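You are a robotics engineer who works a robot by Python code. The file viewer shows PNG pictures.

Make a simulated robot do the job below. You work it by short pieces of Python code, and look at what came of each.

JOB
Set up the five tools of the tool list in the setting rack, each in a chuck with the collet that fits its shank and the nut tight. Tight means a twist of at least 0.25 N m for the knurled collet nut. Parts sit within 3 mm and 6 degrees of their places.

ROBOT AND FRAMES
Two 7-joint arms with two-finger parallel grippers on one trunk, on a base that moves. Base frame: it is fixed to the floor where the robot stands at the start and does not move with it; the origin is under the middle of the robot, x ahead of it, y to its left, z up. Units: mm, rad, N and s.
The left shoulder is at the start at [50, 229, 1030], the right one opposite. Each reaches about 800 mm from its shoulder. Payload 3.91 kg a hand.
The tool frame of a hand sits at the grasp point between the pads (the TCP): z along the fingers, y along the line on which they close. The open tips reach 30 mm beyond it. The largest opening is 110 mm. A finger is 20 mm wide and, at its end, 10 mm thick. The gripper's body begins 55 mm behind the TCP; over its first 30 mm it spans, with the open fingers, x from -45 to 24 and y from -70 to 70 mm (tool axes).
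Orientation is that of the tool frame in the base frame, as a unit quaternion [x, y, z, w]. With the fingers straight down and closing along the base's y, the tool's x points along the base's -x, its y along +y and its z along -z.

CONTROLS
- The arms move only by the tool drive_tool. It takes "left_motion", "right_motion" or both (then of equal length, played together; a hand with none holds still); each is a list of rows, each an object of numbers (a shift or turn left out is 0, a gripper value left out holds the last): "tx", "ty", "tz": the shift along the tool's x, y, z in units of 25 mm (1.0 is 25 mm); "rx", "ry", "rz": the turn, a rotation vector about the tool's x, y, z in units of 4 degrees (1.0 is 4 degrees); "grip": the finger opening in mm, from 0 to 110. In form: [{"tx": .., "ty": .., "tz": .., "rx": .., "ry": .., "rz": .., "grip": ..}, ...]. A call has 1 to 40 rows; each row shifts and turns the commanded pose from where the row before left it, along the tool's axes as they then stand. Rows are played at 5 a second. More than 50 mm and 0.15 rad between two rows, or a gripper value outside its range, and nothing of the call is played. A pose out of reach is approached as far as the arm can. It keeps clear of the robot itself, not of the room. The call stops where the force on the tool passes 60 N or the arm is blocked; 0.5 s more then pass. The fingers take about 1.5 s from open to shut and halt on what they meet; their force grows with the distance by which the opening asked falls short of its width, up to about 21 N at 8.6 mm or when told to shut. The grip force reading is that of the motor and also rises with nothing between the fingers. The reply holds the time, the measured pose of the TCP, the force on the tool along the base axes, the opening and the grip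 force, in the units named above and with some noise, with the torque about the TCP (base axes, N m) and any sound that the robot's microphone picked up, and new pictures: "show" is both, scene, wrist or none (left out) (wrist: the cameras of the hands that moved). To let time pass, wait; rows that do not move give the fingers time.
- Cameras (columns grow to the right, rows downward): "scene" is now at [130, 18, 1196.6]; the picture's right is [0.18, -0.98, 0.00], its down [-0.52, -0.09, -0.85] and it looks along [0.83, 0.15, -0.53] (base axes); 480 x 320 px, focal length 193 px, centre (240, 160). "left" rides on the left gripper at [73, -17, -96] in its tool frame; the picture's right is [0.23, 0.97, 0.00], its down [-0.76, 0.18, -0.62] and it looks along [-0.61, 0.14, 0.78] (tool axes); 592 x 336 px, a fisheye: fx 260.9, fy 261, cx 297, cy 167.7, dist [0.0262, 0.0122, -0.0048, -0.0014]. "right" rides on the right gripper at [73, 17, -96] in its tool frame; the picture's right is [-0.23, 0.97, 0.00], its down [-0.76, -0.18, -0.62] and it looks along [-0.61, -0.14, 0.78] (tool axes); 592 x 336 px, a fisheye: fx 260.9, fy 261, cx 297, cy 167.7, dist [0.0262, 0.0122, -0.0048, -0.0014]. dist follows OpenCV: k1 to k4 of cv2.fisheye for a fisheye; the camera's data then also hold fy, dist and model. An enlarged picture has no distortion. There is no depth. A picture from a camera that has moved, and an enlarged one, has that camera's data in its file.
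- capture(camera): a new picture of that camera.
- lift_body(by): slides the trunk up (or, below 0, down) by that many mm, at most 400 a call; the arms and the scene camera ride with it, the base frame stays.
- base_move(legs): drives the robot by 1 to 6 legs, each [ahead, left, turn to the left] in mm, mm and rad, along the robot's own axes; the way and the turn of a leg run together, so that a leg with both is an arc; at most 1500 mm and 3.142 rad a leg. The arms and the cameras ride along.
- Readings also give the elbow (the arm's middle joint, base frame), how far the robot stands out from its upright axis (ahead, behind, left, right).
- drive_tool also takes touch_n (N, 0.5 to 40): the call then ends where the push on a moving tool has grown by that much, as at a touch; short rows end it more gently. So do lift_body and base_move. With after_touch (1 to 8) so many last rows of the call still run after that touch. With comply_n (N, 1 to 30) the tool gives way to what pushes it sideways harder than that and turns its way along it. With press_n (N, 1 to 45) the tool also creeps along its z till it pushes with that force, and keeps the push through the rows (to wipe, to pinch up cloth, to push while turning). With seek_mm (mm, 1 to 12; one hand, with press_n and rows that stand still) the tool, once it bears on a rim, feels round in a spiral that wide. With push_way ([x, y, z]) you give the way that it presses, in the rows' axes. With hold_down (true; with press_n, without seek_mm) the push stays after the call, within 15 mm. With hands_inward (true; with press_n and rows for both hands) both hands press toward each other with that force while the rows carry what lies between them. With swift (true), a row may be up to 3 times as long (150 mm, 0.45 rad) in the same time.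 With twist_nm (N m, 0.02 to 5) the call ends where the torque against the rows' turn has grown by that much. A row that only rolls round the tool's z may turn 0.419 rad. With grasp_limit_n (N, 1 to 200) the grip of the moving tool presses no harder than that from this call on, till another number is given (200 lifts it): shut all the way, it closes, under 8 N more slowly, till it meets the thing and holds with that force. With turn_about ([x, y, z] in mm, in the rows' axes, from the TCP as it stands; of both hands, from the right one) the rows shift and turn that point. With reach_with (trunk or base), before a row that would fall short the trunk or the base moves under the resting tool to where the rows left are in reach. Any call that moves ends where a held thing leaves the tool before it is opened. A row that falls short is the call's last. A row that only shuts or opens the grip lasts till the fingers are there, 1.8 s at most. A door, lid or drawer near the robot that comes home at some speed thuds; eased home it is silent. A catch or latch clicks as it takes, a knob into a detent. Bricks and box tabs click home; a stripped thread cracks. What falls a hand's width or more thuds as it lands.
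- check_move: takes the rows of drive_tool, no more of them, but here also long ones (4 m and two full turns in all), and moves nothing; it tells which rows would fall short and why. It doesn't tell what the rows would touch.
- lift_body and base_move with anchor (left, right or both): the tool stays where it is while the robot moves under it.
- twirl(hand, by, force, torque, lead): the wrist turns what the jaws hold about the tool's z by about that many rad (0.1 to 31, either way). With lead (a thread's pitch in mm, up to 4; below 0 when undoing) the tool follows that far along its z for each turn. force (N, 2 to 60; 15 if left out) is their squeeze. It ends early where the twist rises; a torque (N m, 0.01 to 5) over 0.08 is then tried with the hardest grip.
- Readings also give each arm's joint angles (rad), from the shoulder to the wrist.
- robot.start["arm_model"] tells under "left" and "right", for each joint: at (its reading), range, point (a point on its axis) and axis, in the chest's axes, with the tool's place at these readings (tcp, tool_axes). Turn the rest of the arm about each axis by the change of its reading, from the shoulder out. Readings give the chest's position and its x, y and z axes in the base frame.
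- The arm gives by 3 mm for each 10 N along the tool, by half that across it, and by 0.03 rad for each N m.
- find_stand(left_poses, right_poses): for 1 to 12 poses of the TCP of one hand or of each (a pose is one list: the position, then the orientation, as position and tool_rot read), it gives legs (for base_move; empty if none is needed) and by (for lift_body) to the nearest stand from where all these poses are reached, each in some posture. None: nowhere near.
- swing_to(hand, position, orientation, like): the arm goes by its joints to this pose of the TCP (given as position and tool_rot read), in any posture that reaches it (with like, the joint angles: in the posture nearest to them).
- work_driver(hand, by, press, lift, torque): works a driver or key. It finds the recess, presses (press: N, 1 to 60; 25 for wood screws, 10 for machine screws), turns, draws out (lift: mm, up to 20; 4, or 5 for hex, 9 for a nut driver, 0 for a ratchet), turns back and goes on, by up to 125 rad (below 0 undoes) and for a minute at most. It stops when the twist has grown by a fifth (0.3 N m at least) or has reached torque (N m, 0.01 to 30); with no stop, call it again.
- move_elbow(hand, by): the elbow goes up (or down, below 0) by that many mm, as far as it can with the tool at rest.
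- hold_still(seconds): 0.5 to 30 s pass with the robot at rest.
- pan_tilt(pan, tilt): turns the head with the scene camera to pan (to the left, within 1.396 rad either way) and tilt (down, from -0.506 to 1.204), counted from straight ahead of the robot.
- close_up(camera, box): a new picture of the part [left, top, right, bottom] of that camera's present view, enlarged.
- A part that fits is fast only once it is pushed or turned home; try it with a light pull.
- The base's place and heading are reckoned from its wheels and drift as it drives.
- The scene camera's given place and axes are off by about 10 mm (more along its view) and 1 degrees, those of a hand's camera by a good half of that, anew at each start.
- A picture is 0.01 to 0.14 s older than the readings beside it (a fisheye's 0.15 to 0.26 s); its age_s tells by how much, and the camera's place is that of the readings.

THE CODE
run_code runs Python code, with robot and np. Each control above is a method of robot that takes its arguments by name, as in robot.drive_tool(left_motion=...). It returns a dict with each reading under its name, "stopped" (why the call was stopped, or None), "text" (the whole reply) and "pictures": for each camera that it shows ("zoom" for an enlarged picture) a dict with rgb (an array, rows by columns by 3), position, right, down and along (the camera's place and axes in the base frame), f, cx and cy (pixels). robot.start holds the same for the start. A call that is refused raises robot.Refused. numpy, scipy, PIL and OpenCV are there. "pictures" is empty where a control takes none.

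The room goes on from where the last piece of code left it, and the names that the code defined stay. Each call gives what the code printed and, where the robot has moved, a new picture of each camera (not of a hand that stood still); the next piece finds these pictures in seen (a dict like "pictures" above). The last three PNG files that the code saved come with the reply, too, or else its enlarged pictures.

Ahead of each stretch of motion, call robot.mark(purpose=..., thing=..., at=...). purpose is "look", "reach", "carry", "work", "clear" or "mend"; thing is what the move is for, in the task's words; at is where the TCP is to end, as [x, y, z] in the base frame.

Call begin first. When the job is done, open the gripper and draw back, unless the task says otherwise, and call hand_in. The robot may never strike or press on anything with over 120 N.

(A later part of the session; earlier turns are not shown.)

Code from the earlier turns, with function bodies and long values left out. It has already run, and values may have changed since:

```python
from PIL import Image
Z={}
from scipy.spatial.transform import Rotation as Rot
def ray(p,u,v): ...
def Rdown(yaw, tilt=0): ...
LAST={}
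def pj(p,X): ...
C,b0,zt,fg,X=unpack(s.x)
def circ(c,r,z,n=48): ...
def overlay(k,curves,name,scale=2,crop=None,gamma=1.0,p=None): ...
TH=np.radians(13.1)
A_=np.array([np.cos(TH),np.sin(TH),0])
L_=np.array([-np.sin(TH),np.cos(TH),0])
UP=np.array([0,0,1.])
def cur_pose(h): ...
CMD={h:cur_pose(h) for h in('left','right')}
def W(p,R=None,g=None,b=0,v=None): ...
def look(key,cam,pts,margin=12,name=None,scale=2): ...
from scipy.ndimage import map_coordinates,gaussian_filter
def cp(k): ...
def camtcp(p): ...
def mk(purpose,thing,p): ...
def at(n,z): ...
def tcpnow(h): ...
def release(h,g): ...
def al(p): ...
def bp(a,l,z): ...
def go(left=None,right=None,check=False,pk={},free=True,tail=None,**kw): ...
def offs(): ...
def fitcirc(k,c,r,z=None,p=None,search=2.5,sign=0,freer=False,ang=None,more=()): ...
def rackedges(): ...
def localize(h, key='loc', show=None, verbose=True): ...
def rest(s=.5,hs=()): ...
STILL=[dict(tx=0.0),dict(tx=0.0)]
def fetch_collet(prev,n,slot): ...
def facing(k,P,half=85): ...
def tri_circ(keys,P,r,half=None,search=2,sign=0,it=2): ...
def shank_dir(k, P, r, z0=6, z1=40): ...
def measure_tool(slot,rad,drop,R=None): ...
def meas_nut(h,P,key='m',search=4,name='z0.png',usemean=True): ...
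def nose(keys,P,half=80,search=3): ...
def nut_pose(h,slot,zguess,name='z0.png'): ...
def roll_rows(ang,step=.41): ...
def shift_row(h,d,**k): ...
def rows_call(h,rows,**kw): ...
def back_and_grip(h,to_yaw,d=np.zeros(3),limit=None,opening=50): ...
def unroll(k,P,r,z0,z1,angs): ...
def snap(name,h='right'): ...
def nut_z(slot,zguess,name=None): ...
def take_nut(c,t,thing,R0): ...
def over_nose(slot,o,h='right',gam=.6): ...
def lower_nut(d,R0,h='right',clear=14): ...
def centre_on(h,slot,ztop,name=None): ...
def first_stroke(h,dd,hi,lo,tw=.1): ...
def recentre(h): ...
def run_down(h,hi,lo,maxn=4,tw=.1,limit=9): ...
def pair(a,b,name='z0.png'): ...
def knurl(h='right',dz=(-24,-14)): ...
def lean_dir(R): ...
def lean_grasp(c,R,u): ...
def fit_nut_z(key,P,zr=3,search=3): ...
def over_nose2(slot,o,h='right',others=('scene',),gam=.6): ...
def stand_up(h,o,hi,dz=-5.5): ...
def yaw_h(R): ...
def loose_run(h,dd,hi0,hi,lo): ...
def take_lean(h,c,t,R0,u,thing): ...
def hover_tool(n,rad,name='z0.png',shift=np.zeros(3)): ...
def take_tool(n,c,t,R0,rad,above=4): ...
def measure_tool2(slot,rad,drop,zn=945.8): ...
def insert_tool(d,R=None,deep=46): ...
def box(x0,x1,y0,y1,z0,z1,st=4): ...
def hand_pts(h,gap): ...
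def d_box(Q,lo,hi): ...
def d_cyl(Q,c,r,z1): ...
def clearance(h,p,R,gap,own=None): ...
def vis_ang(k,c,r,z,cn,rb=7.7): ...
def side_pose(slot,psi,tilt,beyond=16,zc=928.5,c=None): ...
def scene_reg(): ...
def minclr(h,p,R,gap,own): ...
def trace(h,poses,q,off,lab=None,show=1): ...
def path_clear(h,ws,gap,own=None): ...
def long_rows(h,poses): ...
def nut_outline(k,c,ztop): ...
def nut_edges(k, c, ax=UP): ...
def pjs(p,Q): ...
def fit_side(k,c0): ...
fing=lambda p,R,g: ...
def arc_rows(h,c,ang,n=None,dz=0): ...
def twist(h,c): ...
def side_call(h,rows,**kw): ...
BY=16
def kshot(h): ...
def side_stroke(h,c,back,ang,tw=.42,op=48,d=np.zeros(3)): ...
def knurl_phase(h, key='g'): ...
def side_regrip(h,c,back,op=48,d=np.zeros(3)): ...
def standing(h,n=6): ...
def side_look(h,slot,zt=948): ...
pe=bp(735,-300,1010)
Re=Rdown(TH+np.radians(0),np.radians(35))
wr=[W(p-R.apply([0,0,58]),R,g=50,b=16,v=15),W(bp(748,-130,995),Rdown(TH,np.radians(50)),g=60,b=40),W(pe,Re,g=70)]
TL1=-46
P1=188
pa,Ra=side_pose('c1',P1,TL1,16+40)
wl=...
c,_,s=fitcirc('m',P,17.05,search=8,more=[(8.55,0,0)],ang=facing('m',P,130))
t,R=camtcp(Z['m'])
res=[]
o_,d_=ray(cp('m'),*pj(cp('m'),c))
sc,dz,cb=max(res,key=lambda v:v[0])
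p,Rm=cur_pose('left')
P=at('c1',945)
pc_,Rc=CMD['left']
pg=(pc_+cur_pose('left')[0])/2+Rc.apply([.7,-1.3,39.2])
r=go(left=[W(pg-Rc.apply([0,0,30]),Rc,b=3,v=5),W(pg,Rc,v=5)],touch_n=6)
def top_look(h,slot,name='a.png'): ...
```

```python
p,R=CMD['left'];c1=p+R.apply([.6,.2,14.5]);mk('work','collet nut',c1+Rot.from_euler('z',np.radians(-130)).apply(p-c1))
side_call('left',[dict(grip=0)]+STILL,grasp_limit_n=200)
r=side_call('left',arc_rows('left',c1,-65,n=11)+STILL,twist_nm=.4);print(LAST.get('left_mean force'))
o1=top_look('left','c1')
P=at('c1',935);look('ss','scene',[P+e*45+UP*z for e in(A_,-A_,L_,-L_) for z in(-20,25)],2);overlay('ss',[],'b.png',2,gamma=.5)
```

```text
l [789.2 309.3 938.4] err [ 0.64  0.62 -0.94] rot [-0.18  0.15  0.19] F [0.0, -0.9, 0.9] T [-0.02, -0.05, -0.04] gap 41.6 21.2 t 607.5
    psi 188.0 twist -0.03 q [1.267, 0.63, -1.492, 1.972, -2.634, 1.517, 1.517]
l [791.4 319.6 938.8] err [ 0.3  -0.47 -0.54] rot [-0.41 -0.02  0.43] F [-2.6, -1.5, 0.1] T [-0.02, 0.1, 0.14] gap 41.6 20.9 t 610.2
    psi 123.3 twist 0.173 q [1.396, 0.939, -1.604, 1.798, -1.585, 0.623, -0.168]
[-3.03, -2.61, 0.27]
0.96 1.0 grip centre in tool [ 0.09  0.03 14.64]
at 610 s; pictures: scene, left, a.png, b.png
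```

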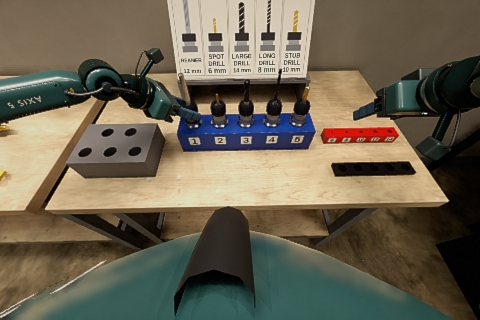

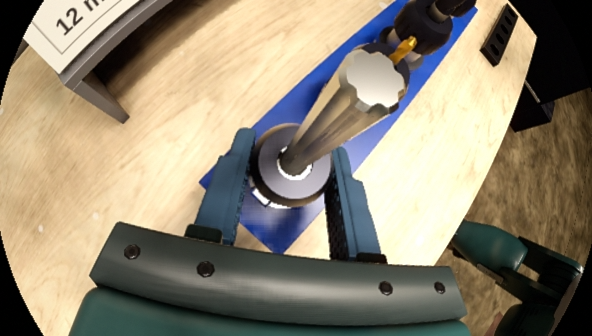

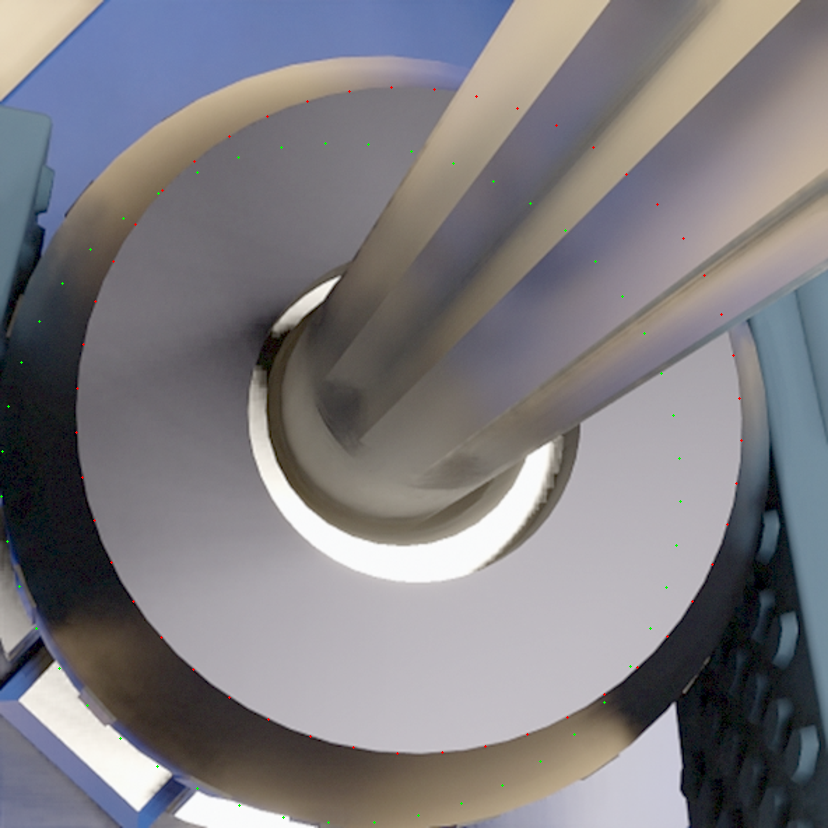

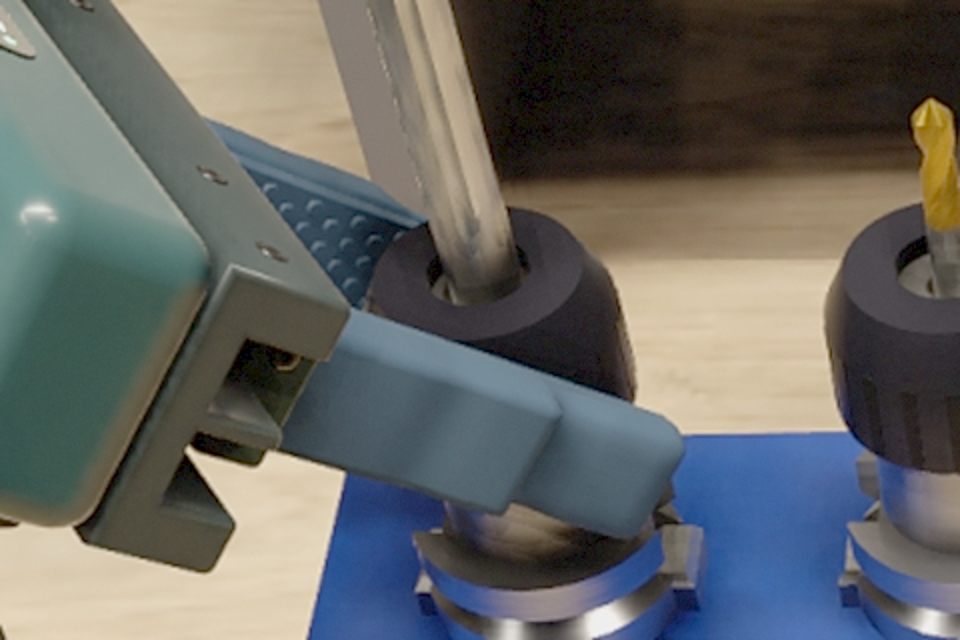

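```python
p,R=CMD['left'];dsh=np.array([-.7,-.6,0]);poses=[];n=16
for i in range(1,n+1):
    Q=Rot.from_euler('z',np.radians(-66*i/n));poses.append((c1+Q.apply(p-c1)+dsh*min(1,i/5),Q*R))
c1=c1+dsh
r=side_call('left',long_rows('left',poses)+STILL,twist_nm=.35);print(LAST.get('left_mean force'))
o1=top_look('left','c1')
P=at('c1',935);look('ss','scene',[P+e*45+UP*z for e in(A_,-A_,L_,-L_) for z in(-20,25)],2);overlay('ss',[],'b.png',2,gamma=.5)
```

```text
l [803.4 323.1 937.3] err [ 1.43  1.18 -2.04] rot [-0.19  0.13  0.58] F [-2.2, 0.5, -0.8] T [0.05, -0.06, 0.21] gap 40.5 18.6 t 615.6
    psi 57.4 twist 0.236 q [1.356, 0.478, -1.405, 0.878, -0.963, 1.634, -1.731]
[-0.8, 0.43, -0.06]
1.1 0.5 grip centre in tool [ 0.82 -0.01 16.14]
at 616 s; pictures: scene, left, a.png, b.png
```

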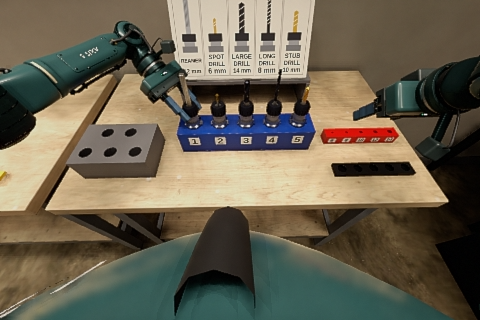

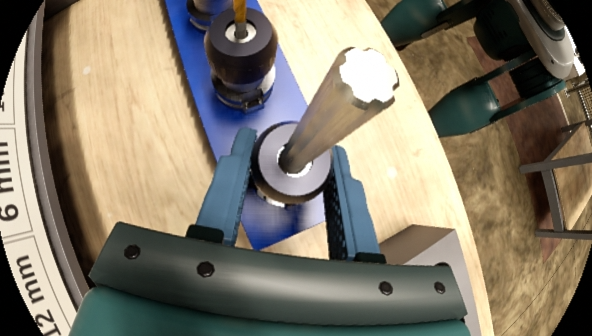

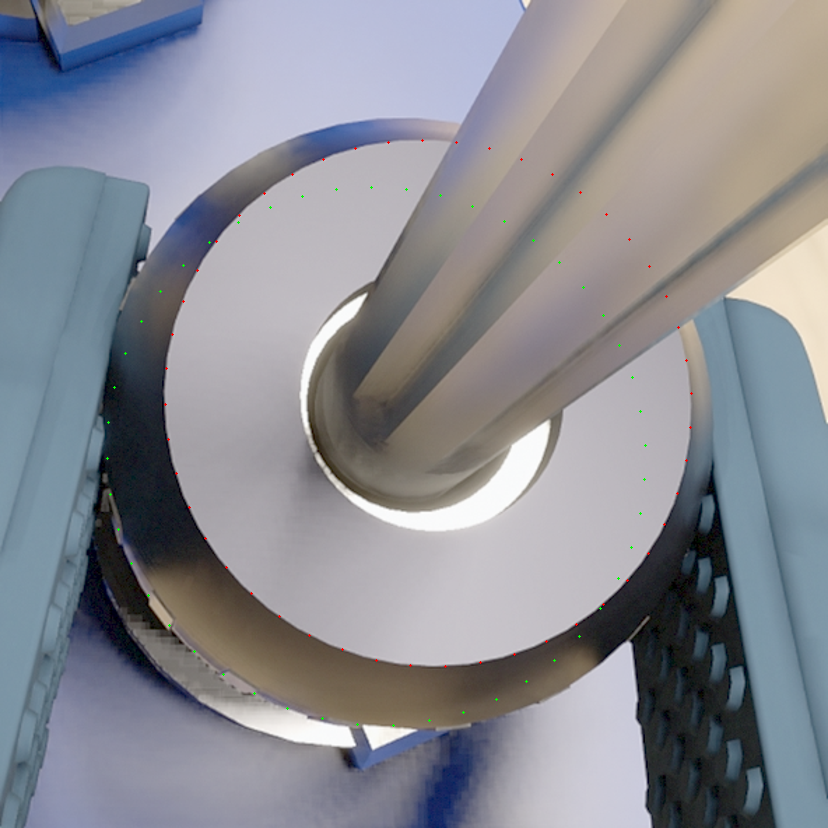

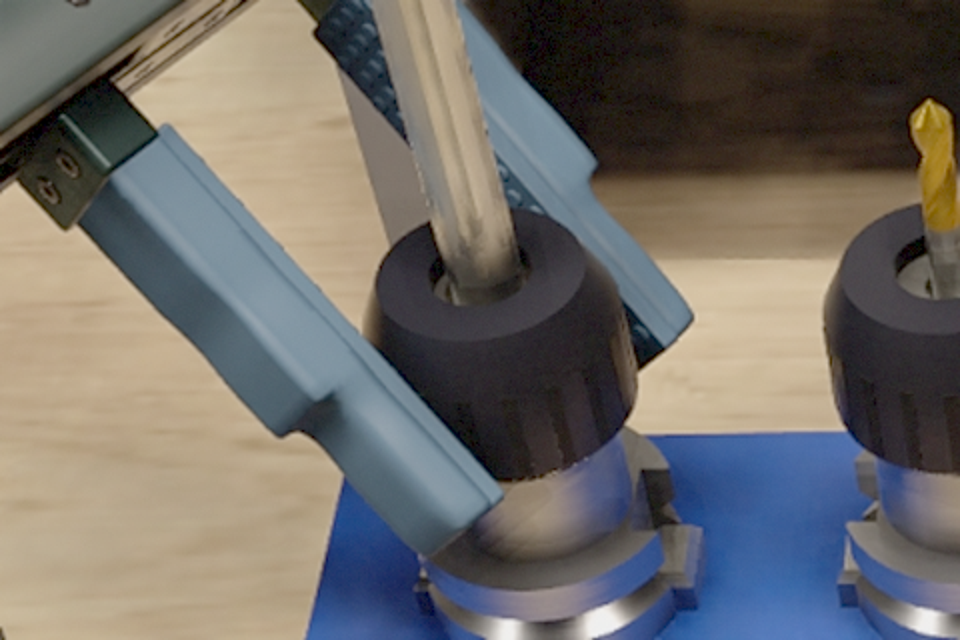

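```python
def scene_knurl(slot,name=None,half=(-35,35)):
    P=at(slot,935);look('ss','scene',[P+e*26+UP*z for e in(A_,-A_,L_,-L_) for z in(-16,14)],2);p=cp('ss')
    c,_,s=fitcirc('ss',at(slot,945.7),17.05,search=3);v=p['position']-c;a0=np.arctan2(v[1],v[0])
    A=a0+np.radians(np.linspace(*half,281));g=np.log(Z['ss']['rgb'].astype(float)+6);out=0
    for z in np.linspace(-23,-13,11):
        Q=np.stack([c[0]+21*np.cos(A),c[1]+21*np.sin(A),np.full(len(A),c[2]+z)],1);out=out+map_coordinates(g[...,2],(pjs(p,Q)-.5).T[::-1],order=1,mode='nearest')
    from scipy.ndimage import gaussian_filter1d as g1
    e=g1(out/11,1.5)-g1(out/11,24);w=np.hanning(len(A));zz=np.sum(-e*w*np.exp(1j*18*A))/w.sum()
    if name: overlay('ss',[],name,2,gamma=.45)
    return round(float(np.degrees(np.angle(zz))/18%20),1),round(float(abs(zz)),3)
print('knurl',scene_knurl('c1',half=(-10,50)))
c1=side_regrip('left',c1,60,op=49,d=np.array([.1,.1,0]))
r=side_call('left',arc_rows('left',c1,-58,n=18)+STILL,twist_nm=.42);print(LAST.get('left_mean force'))
print('knurl',scene_knurl('c1','b.png',half=(-10,50)))
```

```text
knurl (7.4, 0.087)
l [791.7 320.9 940.8] err [0.36 0.57 1.46] rot [-0.07  0.13  0.01] F [-3.2, -0.6, -0.4] T [0.02, -0.01, 0.0] gap 40.7 20.7 t 619.0
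    psi 116.9 twist 0.033 q [1.382, 0.927, -1.576, 1.735, -1.401, 0.675, -0.428]
l [792.3 321.9 939.6] err [0. 0. 0.] rot [0. 0. 0.] F [-0.7, -2.0, 0.4] T [0.07, -0.06, 0.0] gap 40.7 21.2 t 620.2
    ['stopped in row 3 (left hand): the torque grew by the amount asked; the commanded pose is now the measured one']
    psi 111.6 twist 0.02 q [1.356, 0.913, -1.532, 1.677, -1.286, 0.74, -0.613]
[-2.56, -1.33, 0.18]
knurl (1.9, 0.025)
at 620 s; pictures: scene, left, b.png
```

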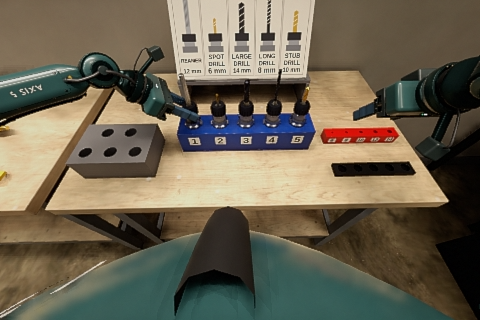

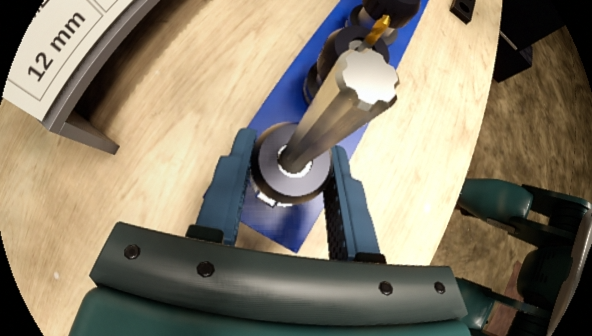

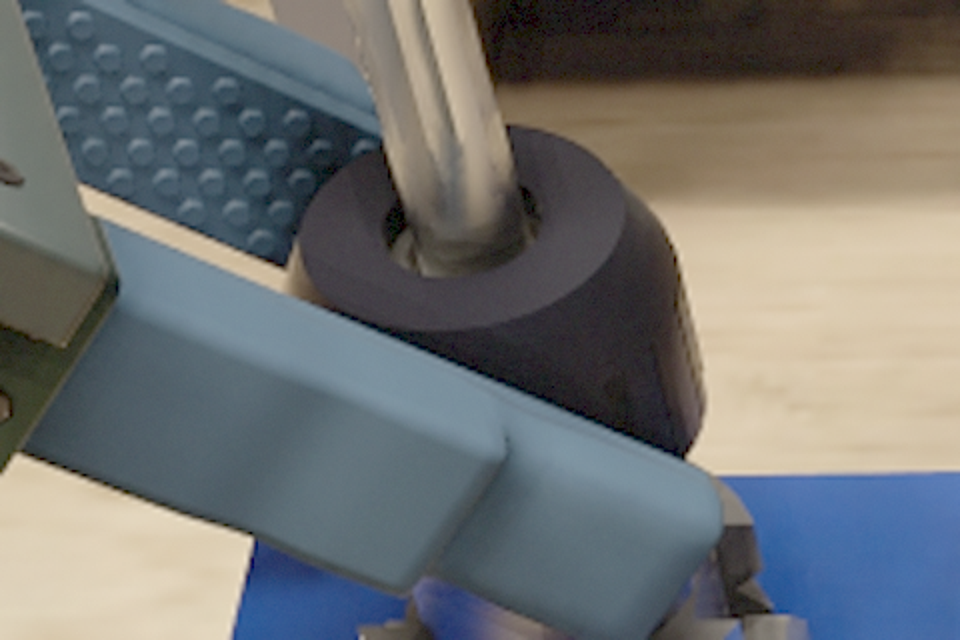

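```python
p,R=CMD['left'];cm=p+R.apply([.6,.2,15]);print(cm-c1);c1=(c1+cm)/2
r=side_call('left',arc_rows('left',c1,-30,n=13)+STILL,twist_nm=.75);print(LAST.get('left_mean force'))
print('knurl',scene_knurl('c1','b.png',half=(0,55)))
```

```text
[ 0.35  0.7  -0.1 ]
l [797.2 325.4 939.5] err [-0.75  1.77 -0.1 ] rot [-0.07  0.11  0.27] F [-4.2, -0.5, 0.9] T [-0.04, -0.04, 0.26] gap 41.5 21.0 t 624.0
    psi 81.9 twist 0.309 q [1.309, 0.719, -1.395, 1.281, -0.99, 1.229, -1.304]
[-3.81, 0.0, -0.32]
knurl (7.8, 0.068)
at 624 s; pictures: scene, left, b.png
```

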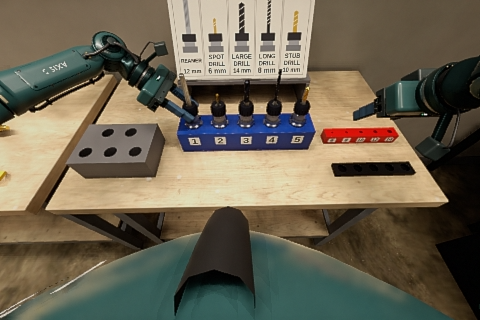

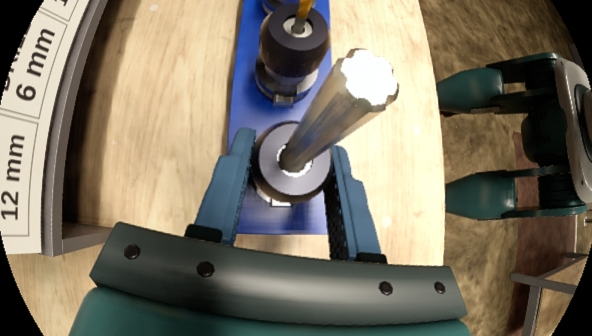

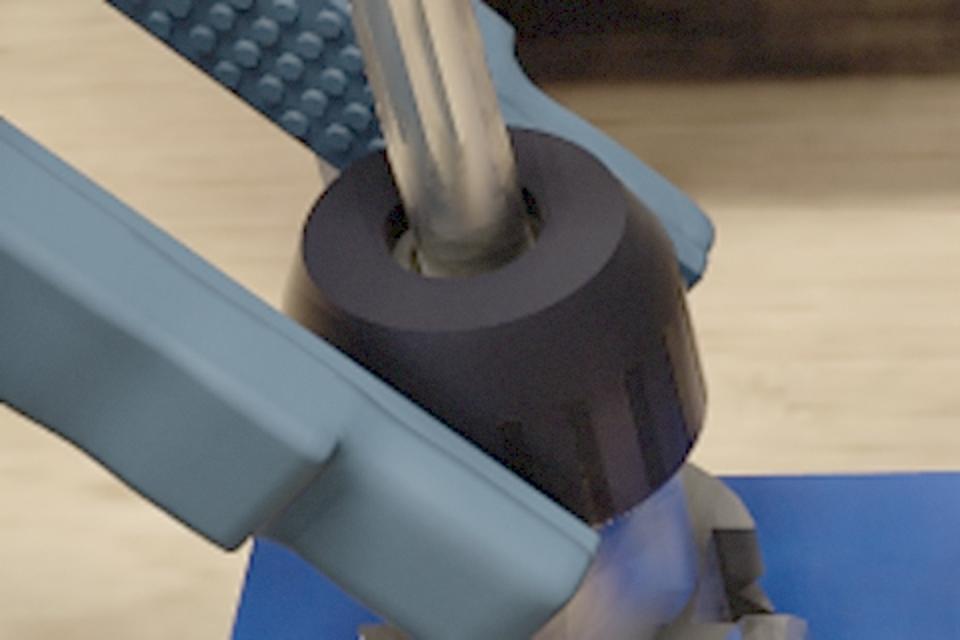

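```python
p,R=CMD['left'];pe=bp(800,300,1030)
wl=[W(p-R.apply([0,0,62]),R,g=56,b=18,v=15),W(pe,Rdown(TH+np.radians(100),np.radians(-38)),g=70)]
r=go(left=wl,check=True);print(path_clear('left',wl,50))
if 'every row' in r['text']:
    mk('clear','collet nut',pe);release('left',52);go(left=wl,tail=STILL)
look('f1','scene',[bp(851,175,1040),bp(851,-230,1045),bp(811,170,800),bp(811,-226,800)],2,'a.png',2)
look('f2','scene',[bp(1030,190,1150),bp(1030,-250,1150),bp(1020,190,900),bp(1020,-250,900)],2,'b.png',2)
```

```text
10 every row is in reach
[('tip', 'nut1', 5.6), ('tip', 'nut1', 5.6), ('tip', 'nut1', 9.4), ('tip', 'nut1', 19.1), ('tip', 'nut1', 33.4), ('tip', 'nut1', 50.6), ('tip', 'nut1', 82.4), ('tip', 'block', 116.0), ('tip', 'block', 123.9), ('tip', 'block', 127.2)]
l [799.5 324.7 940.9] err [1.55 1.07 1.3 ] rot [-0.1   0.04 -0.31] F [-0.5, -0.3, 1.0] T [-0.01, -0.02, 0.03] gap 52.4 0.1 t 624.6
l [ 711.5  475.6 1028.9] err [ 0.31  2.09 -1.1 ] rot [-0.09  0.11 -0.19] F [0.6, -1.1, -0.2] T [0.0, -0.01, 0.01] gap 70.5 0.1 t 627.1
at 627 s; pictures: scene, left, a.png, b.png
```

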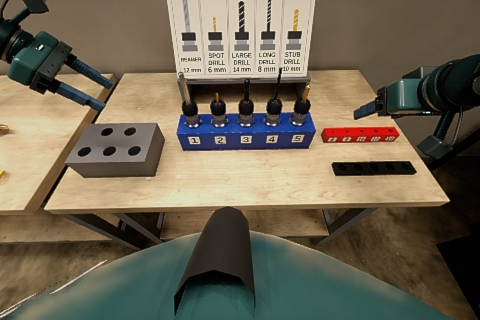

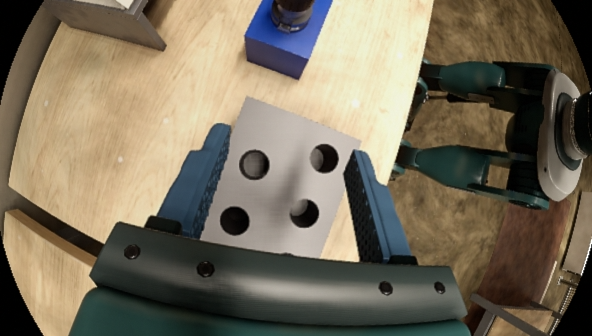

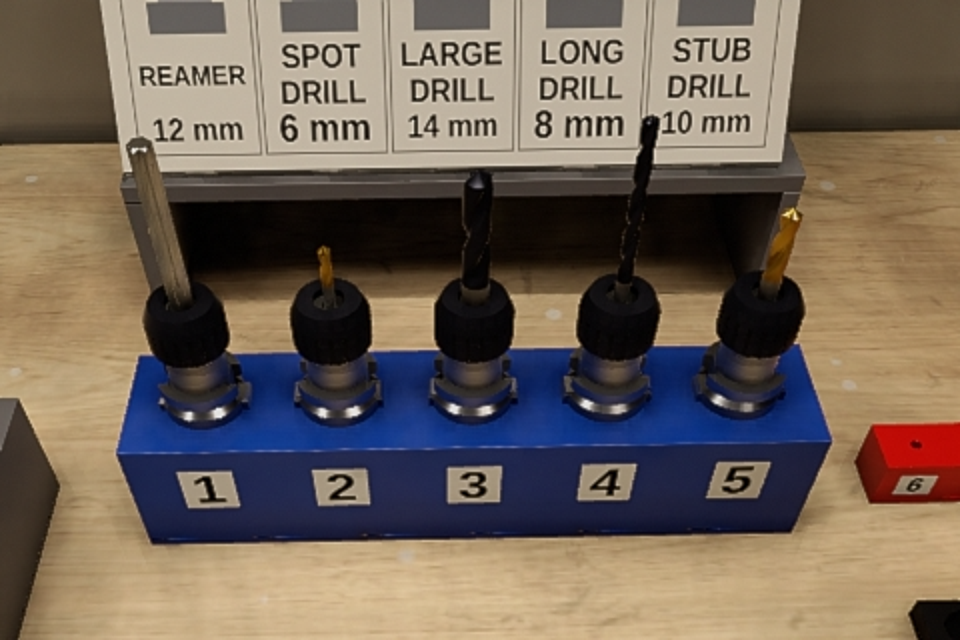

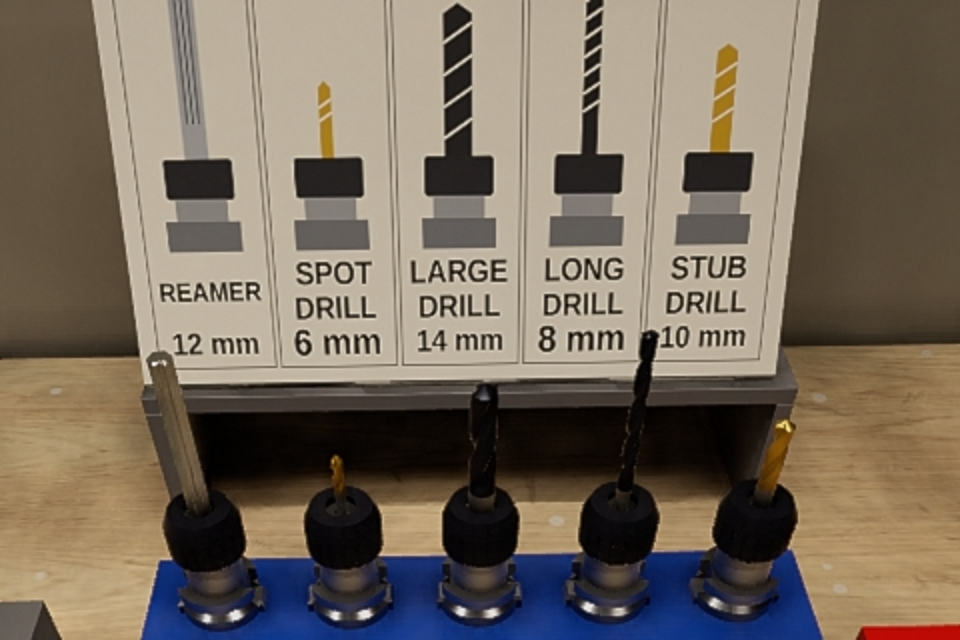

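```python
for i in range(1,6): nut_z(f'c{i}',945.6)
tips={1:1027,2:975,3:1014,4:1038,5:991}
look('f1','scene',[bp(851,175,1040),bp(851,-230,1045),bp(811,170,870),bp(811,-226,870)],2)
cv=[[at(f'c{i}',z) for i in tips for z in np.linspace(946,tips[i],5)],[X[k]+L_*.6 for k in('rFLT','rFRT','rBLT','rBRT')]]
overlay('f1',cv,'a.png',2,gamma=.6)
look('f3','right',[bp(851,150,1040),bp(851,-210,1000),bp(851,150,875),bp(851,-210,875)],4)
im=Image.fromarray((255*(Z['f3']['rgb']/255.)**.6).astype('uint8')).rotate(180);im.resize((im.width*3//2,im.height*3//2),Image.BICUBIC).save('b.png')
```

```text
c1 nut top 945.96 side -0.05 score 0.35
c2 nut top 945.35 side -0.15 score 0.43
c3 nut top 945.28 side 0.28 score 0.37
c4 nut top 945.41 side -0.1 score 0.42
c5 nut top 945.43 side 0.21 score 0.32
at 627 s; pictures: a.png, b.png
```

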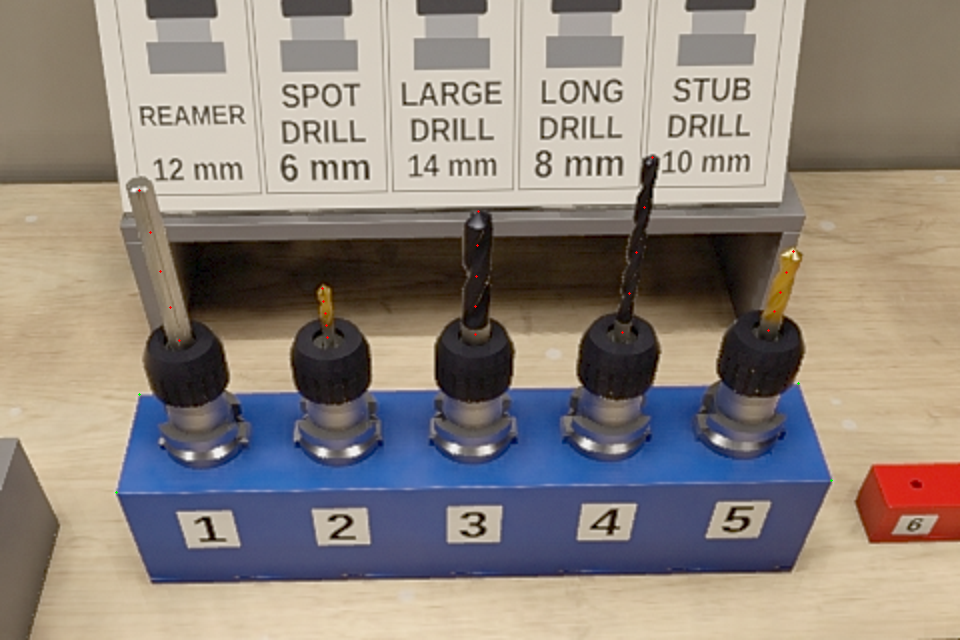

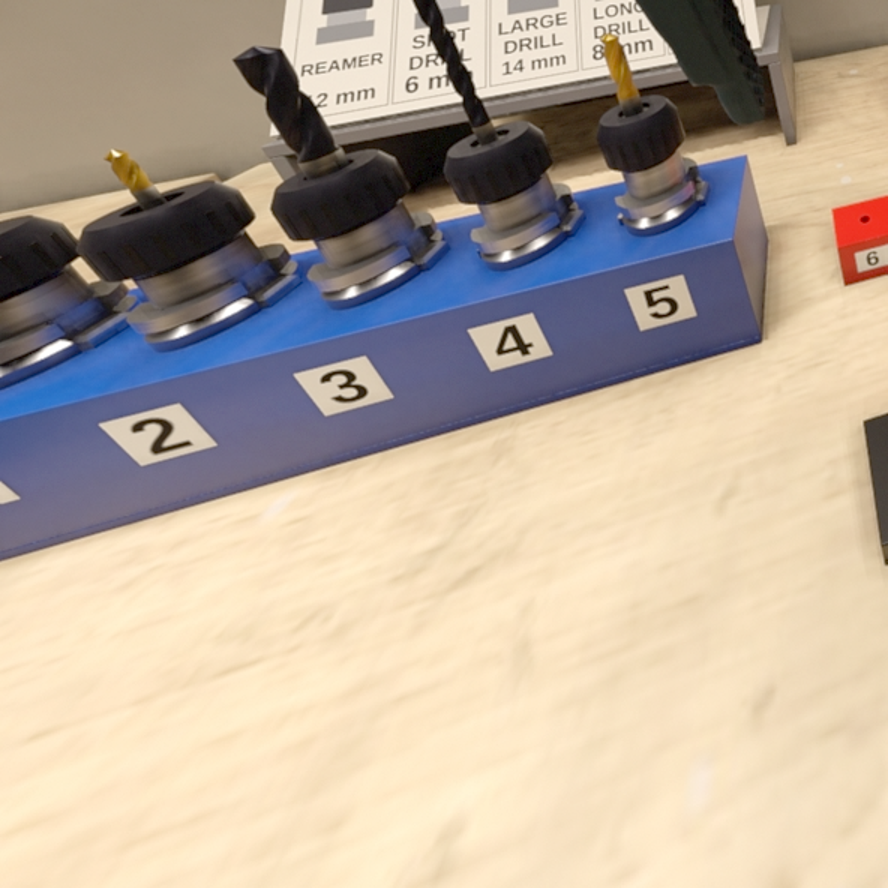

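Request:
hand_in()

```text
Handed in.
```

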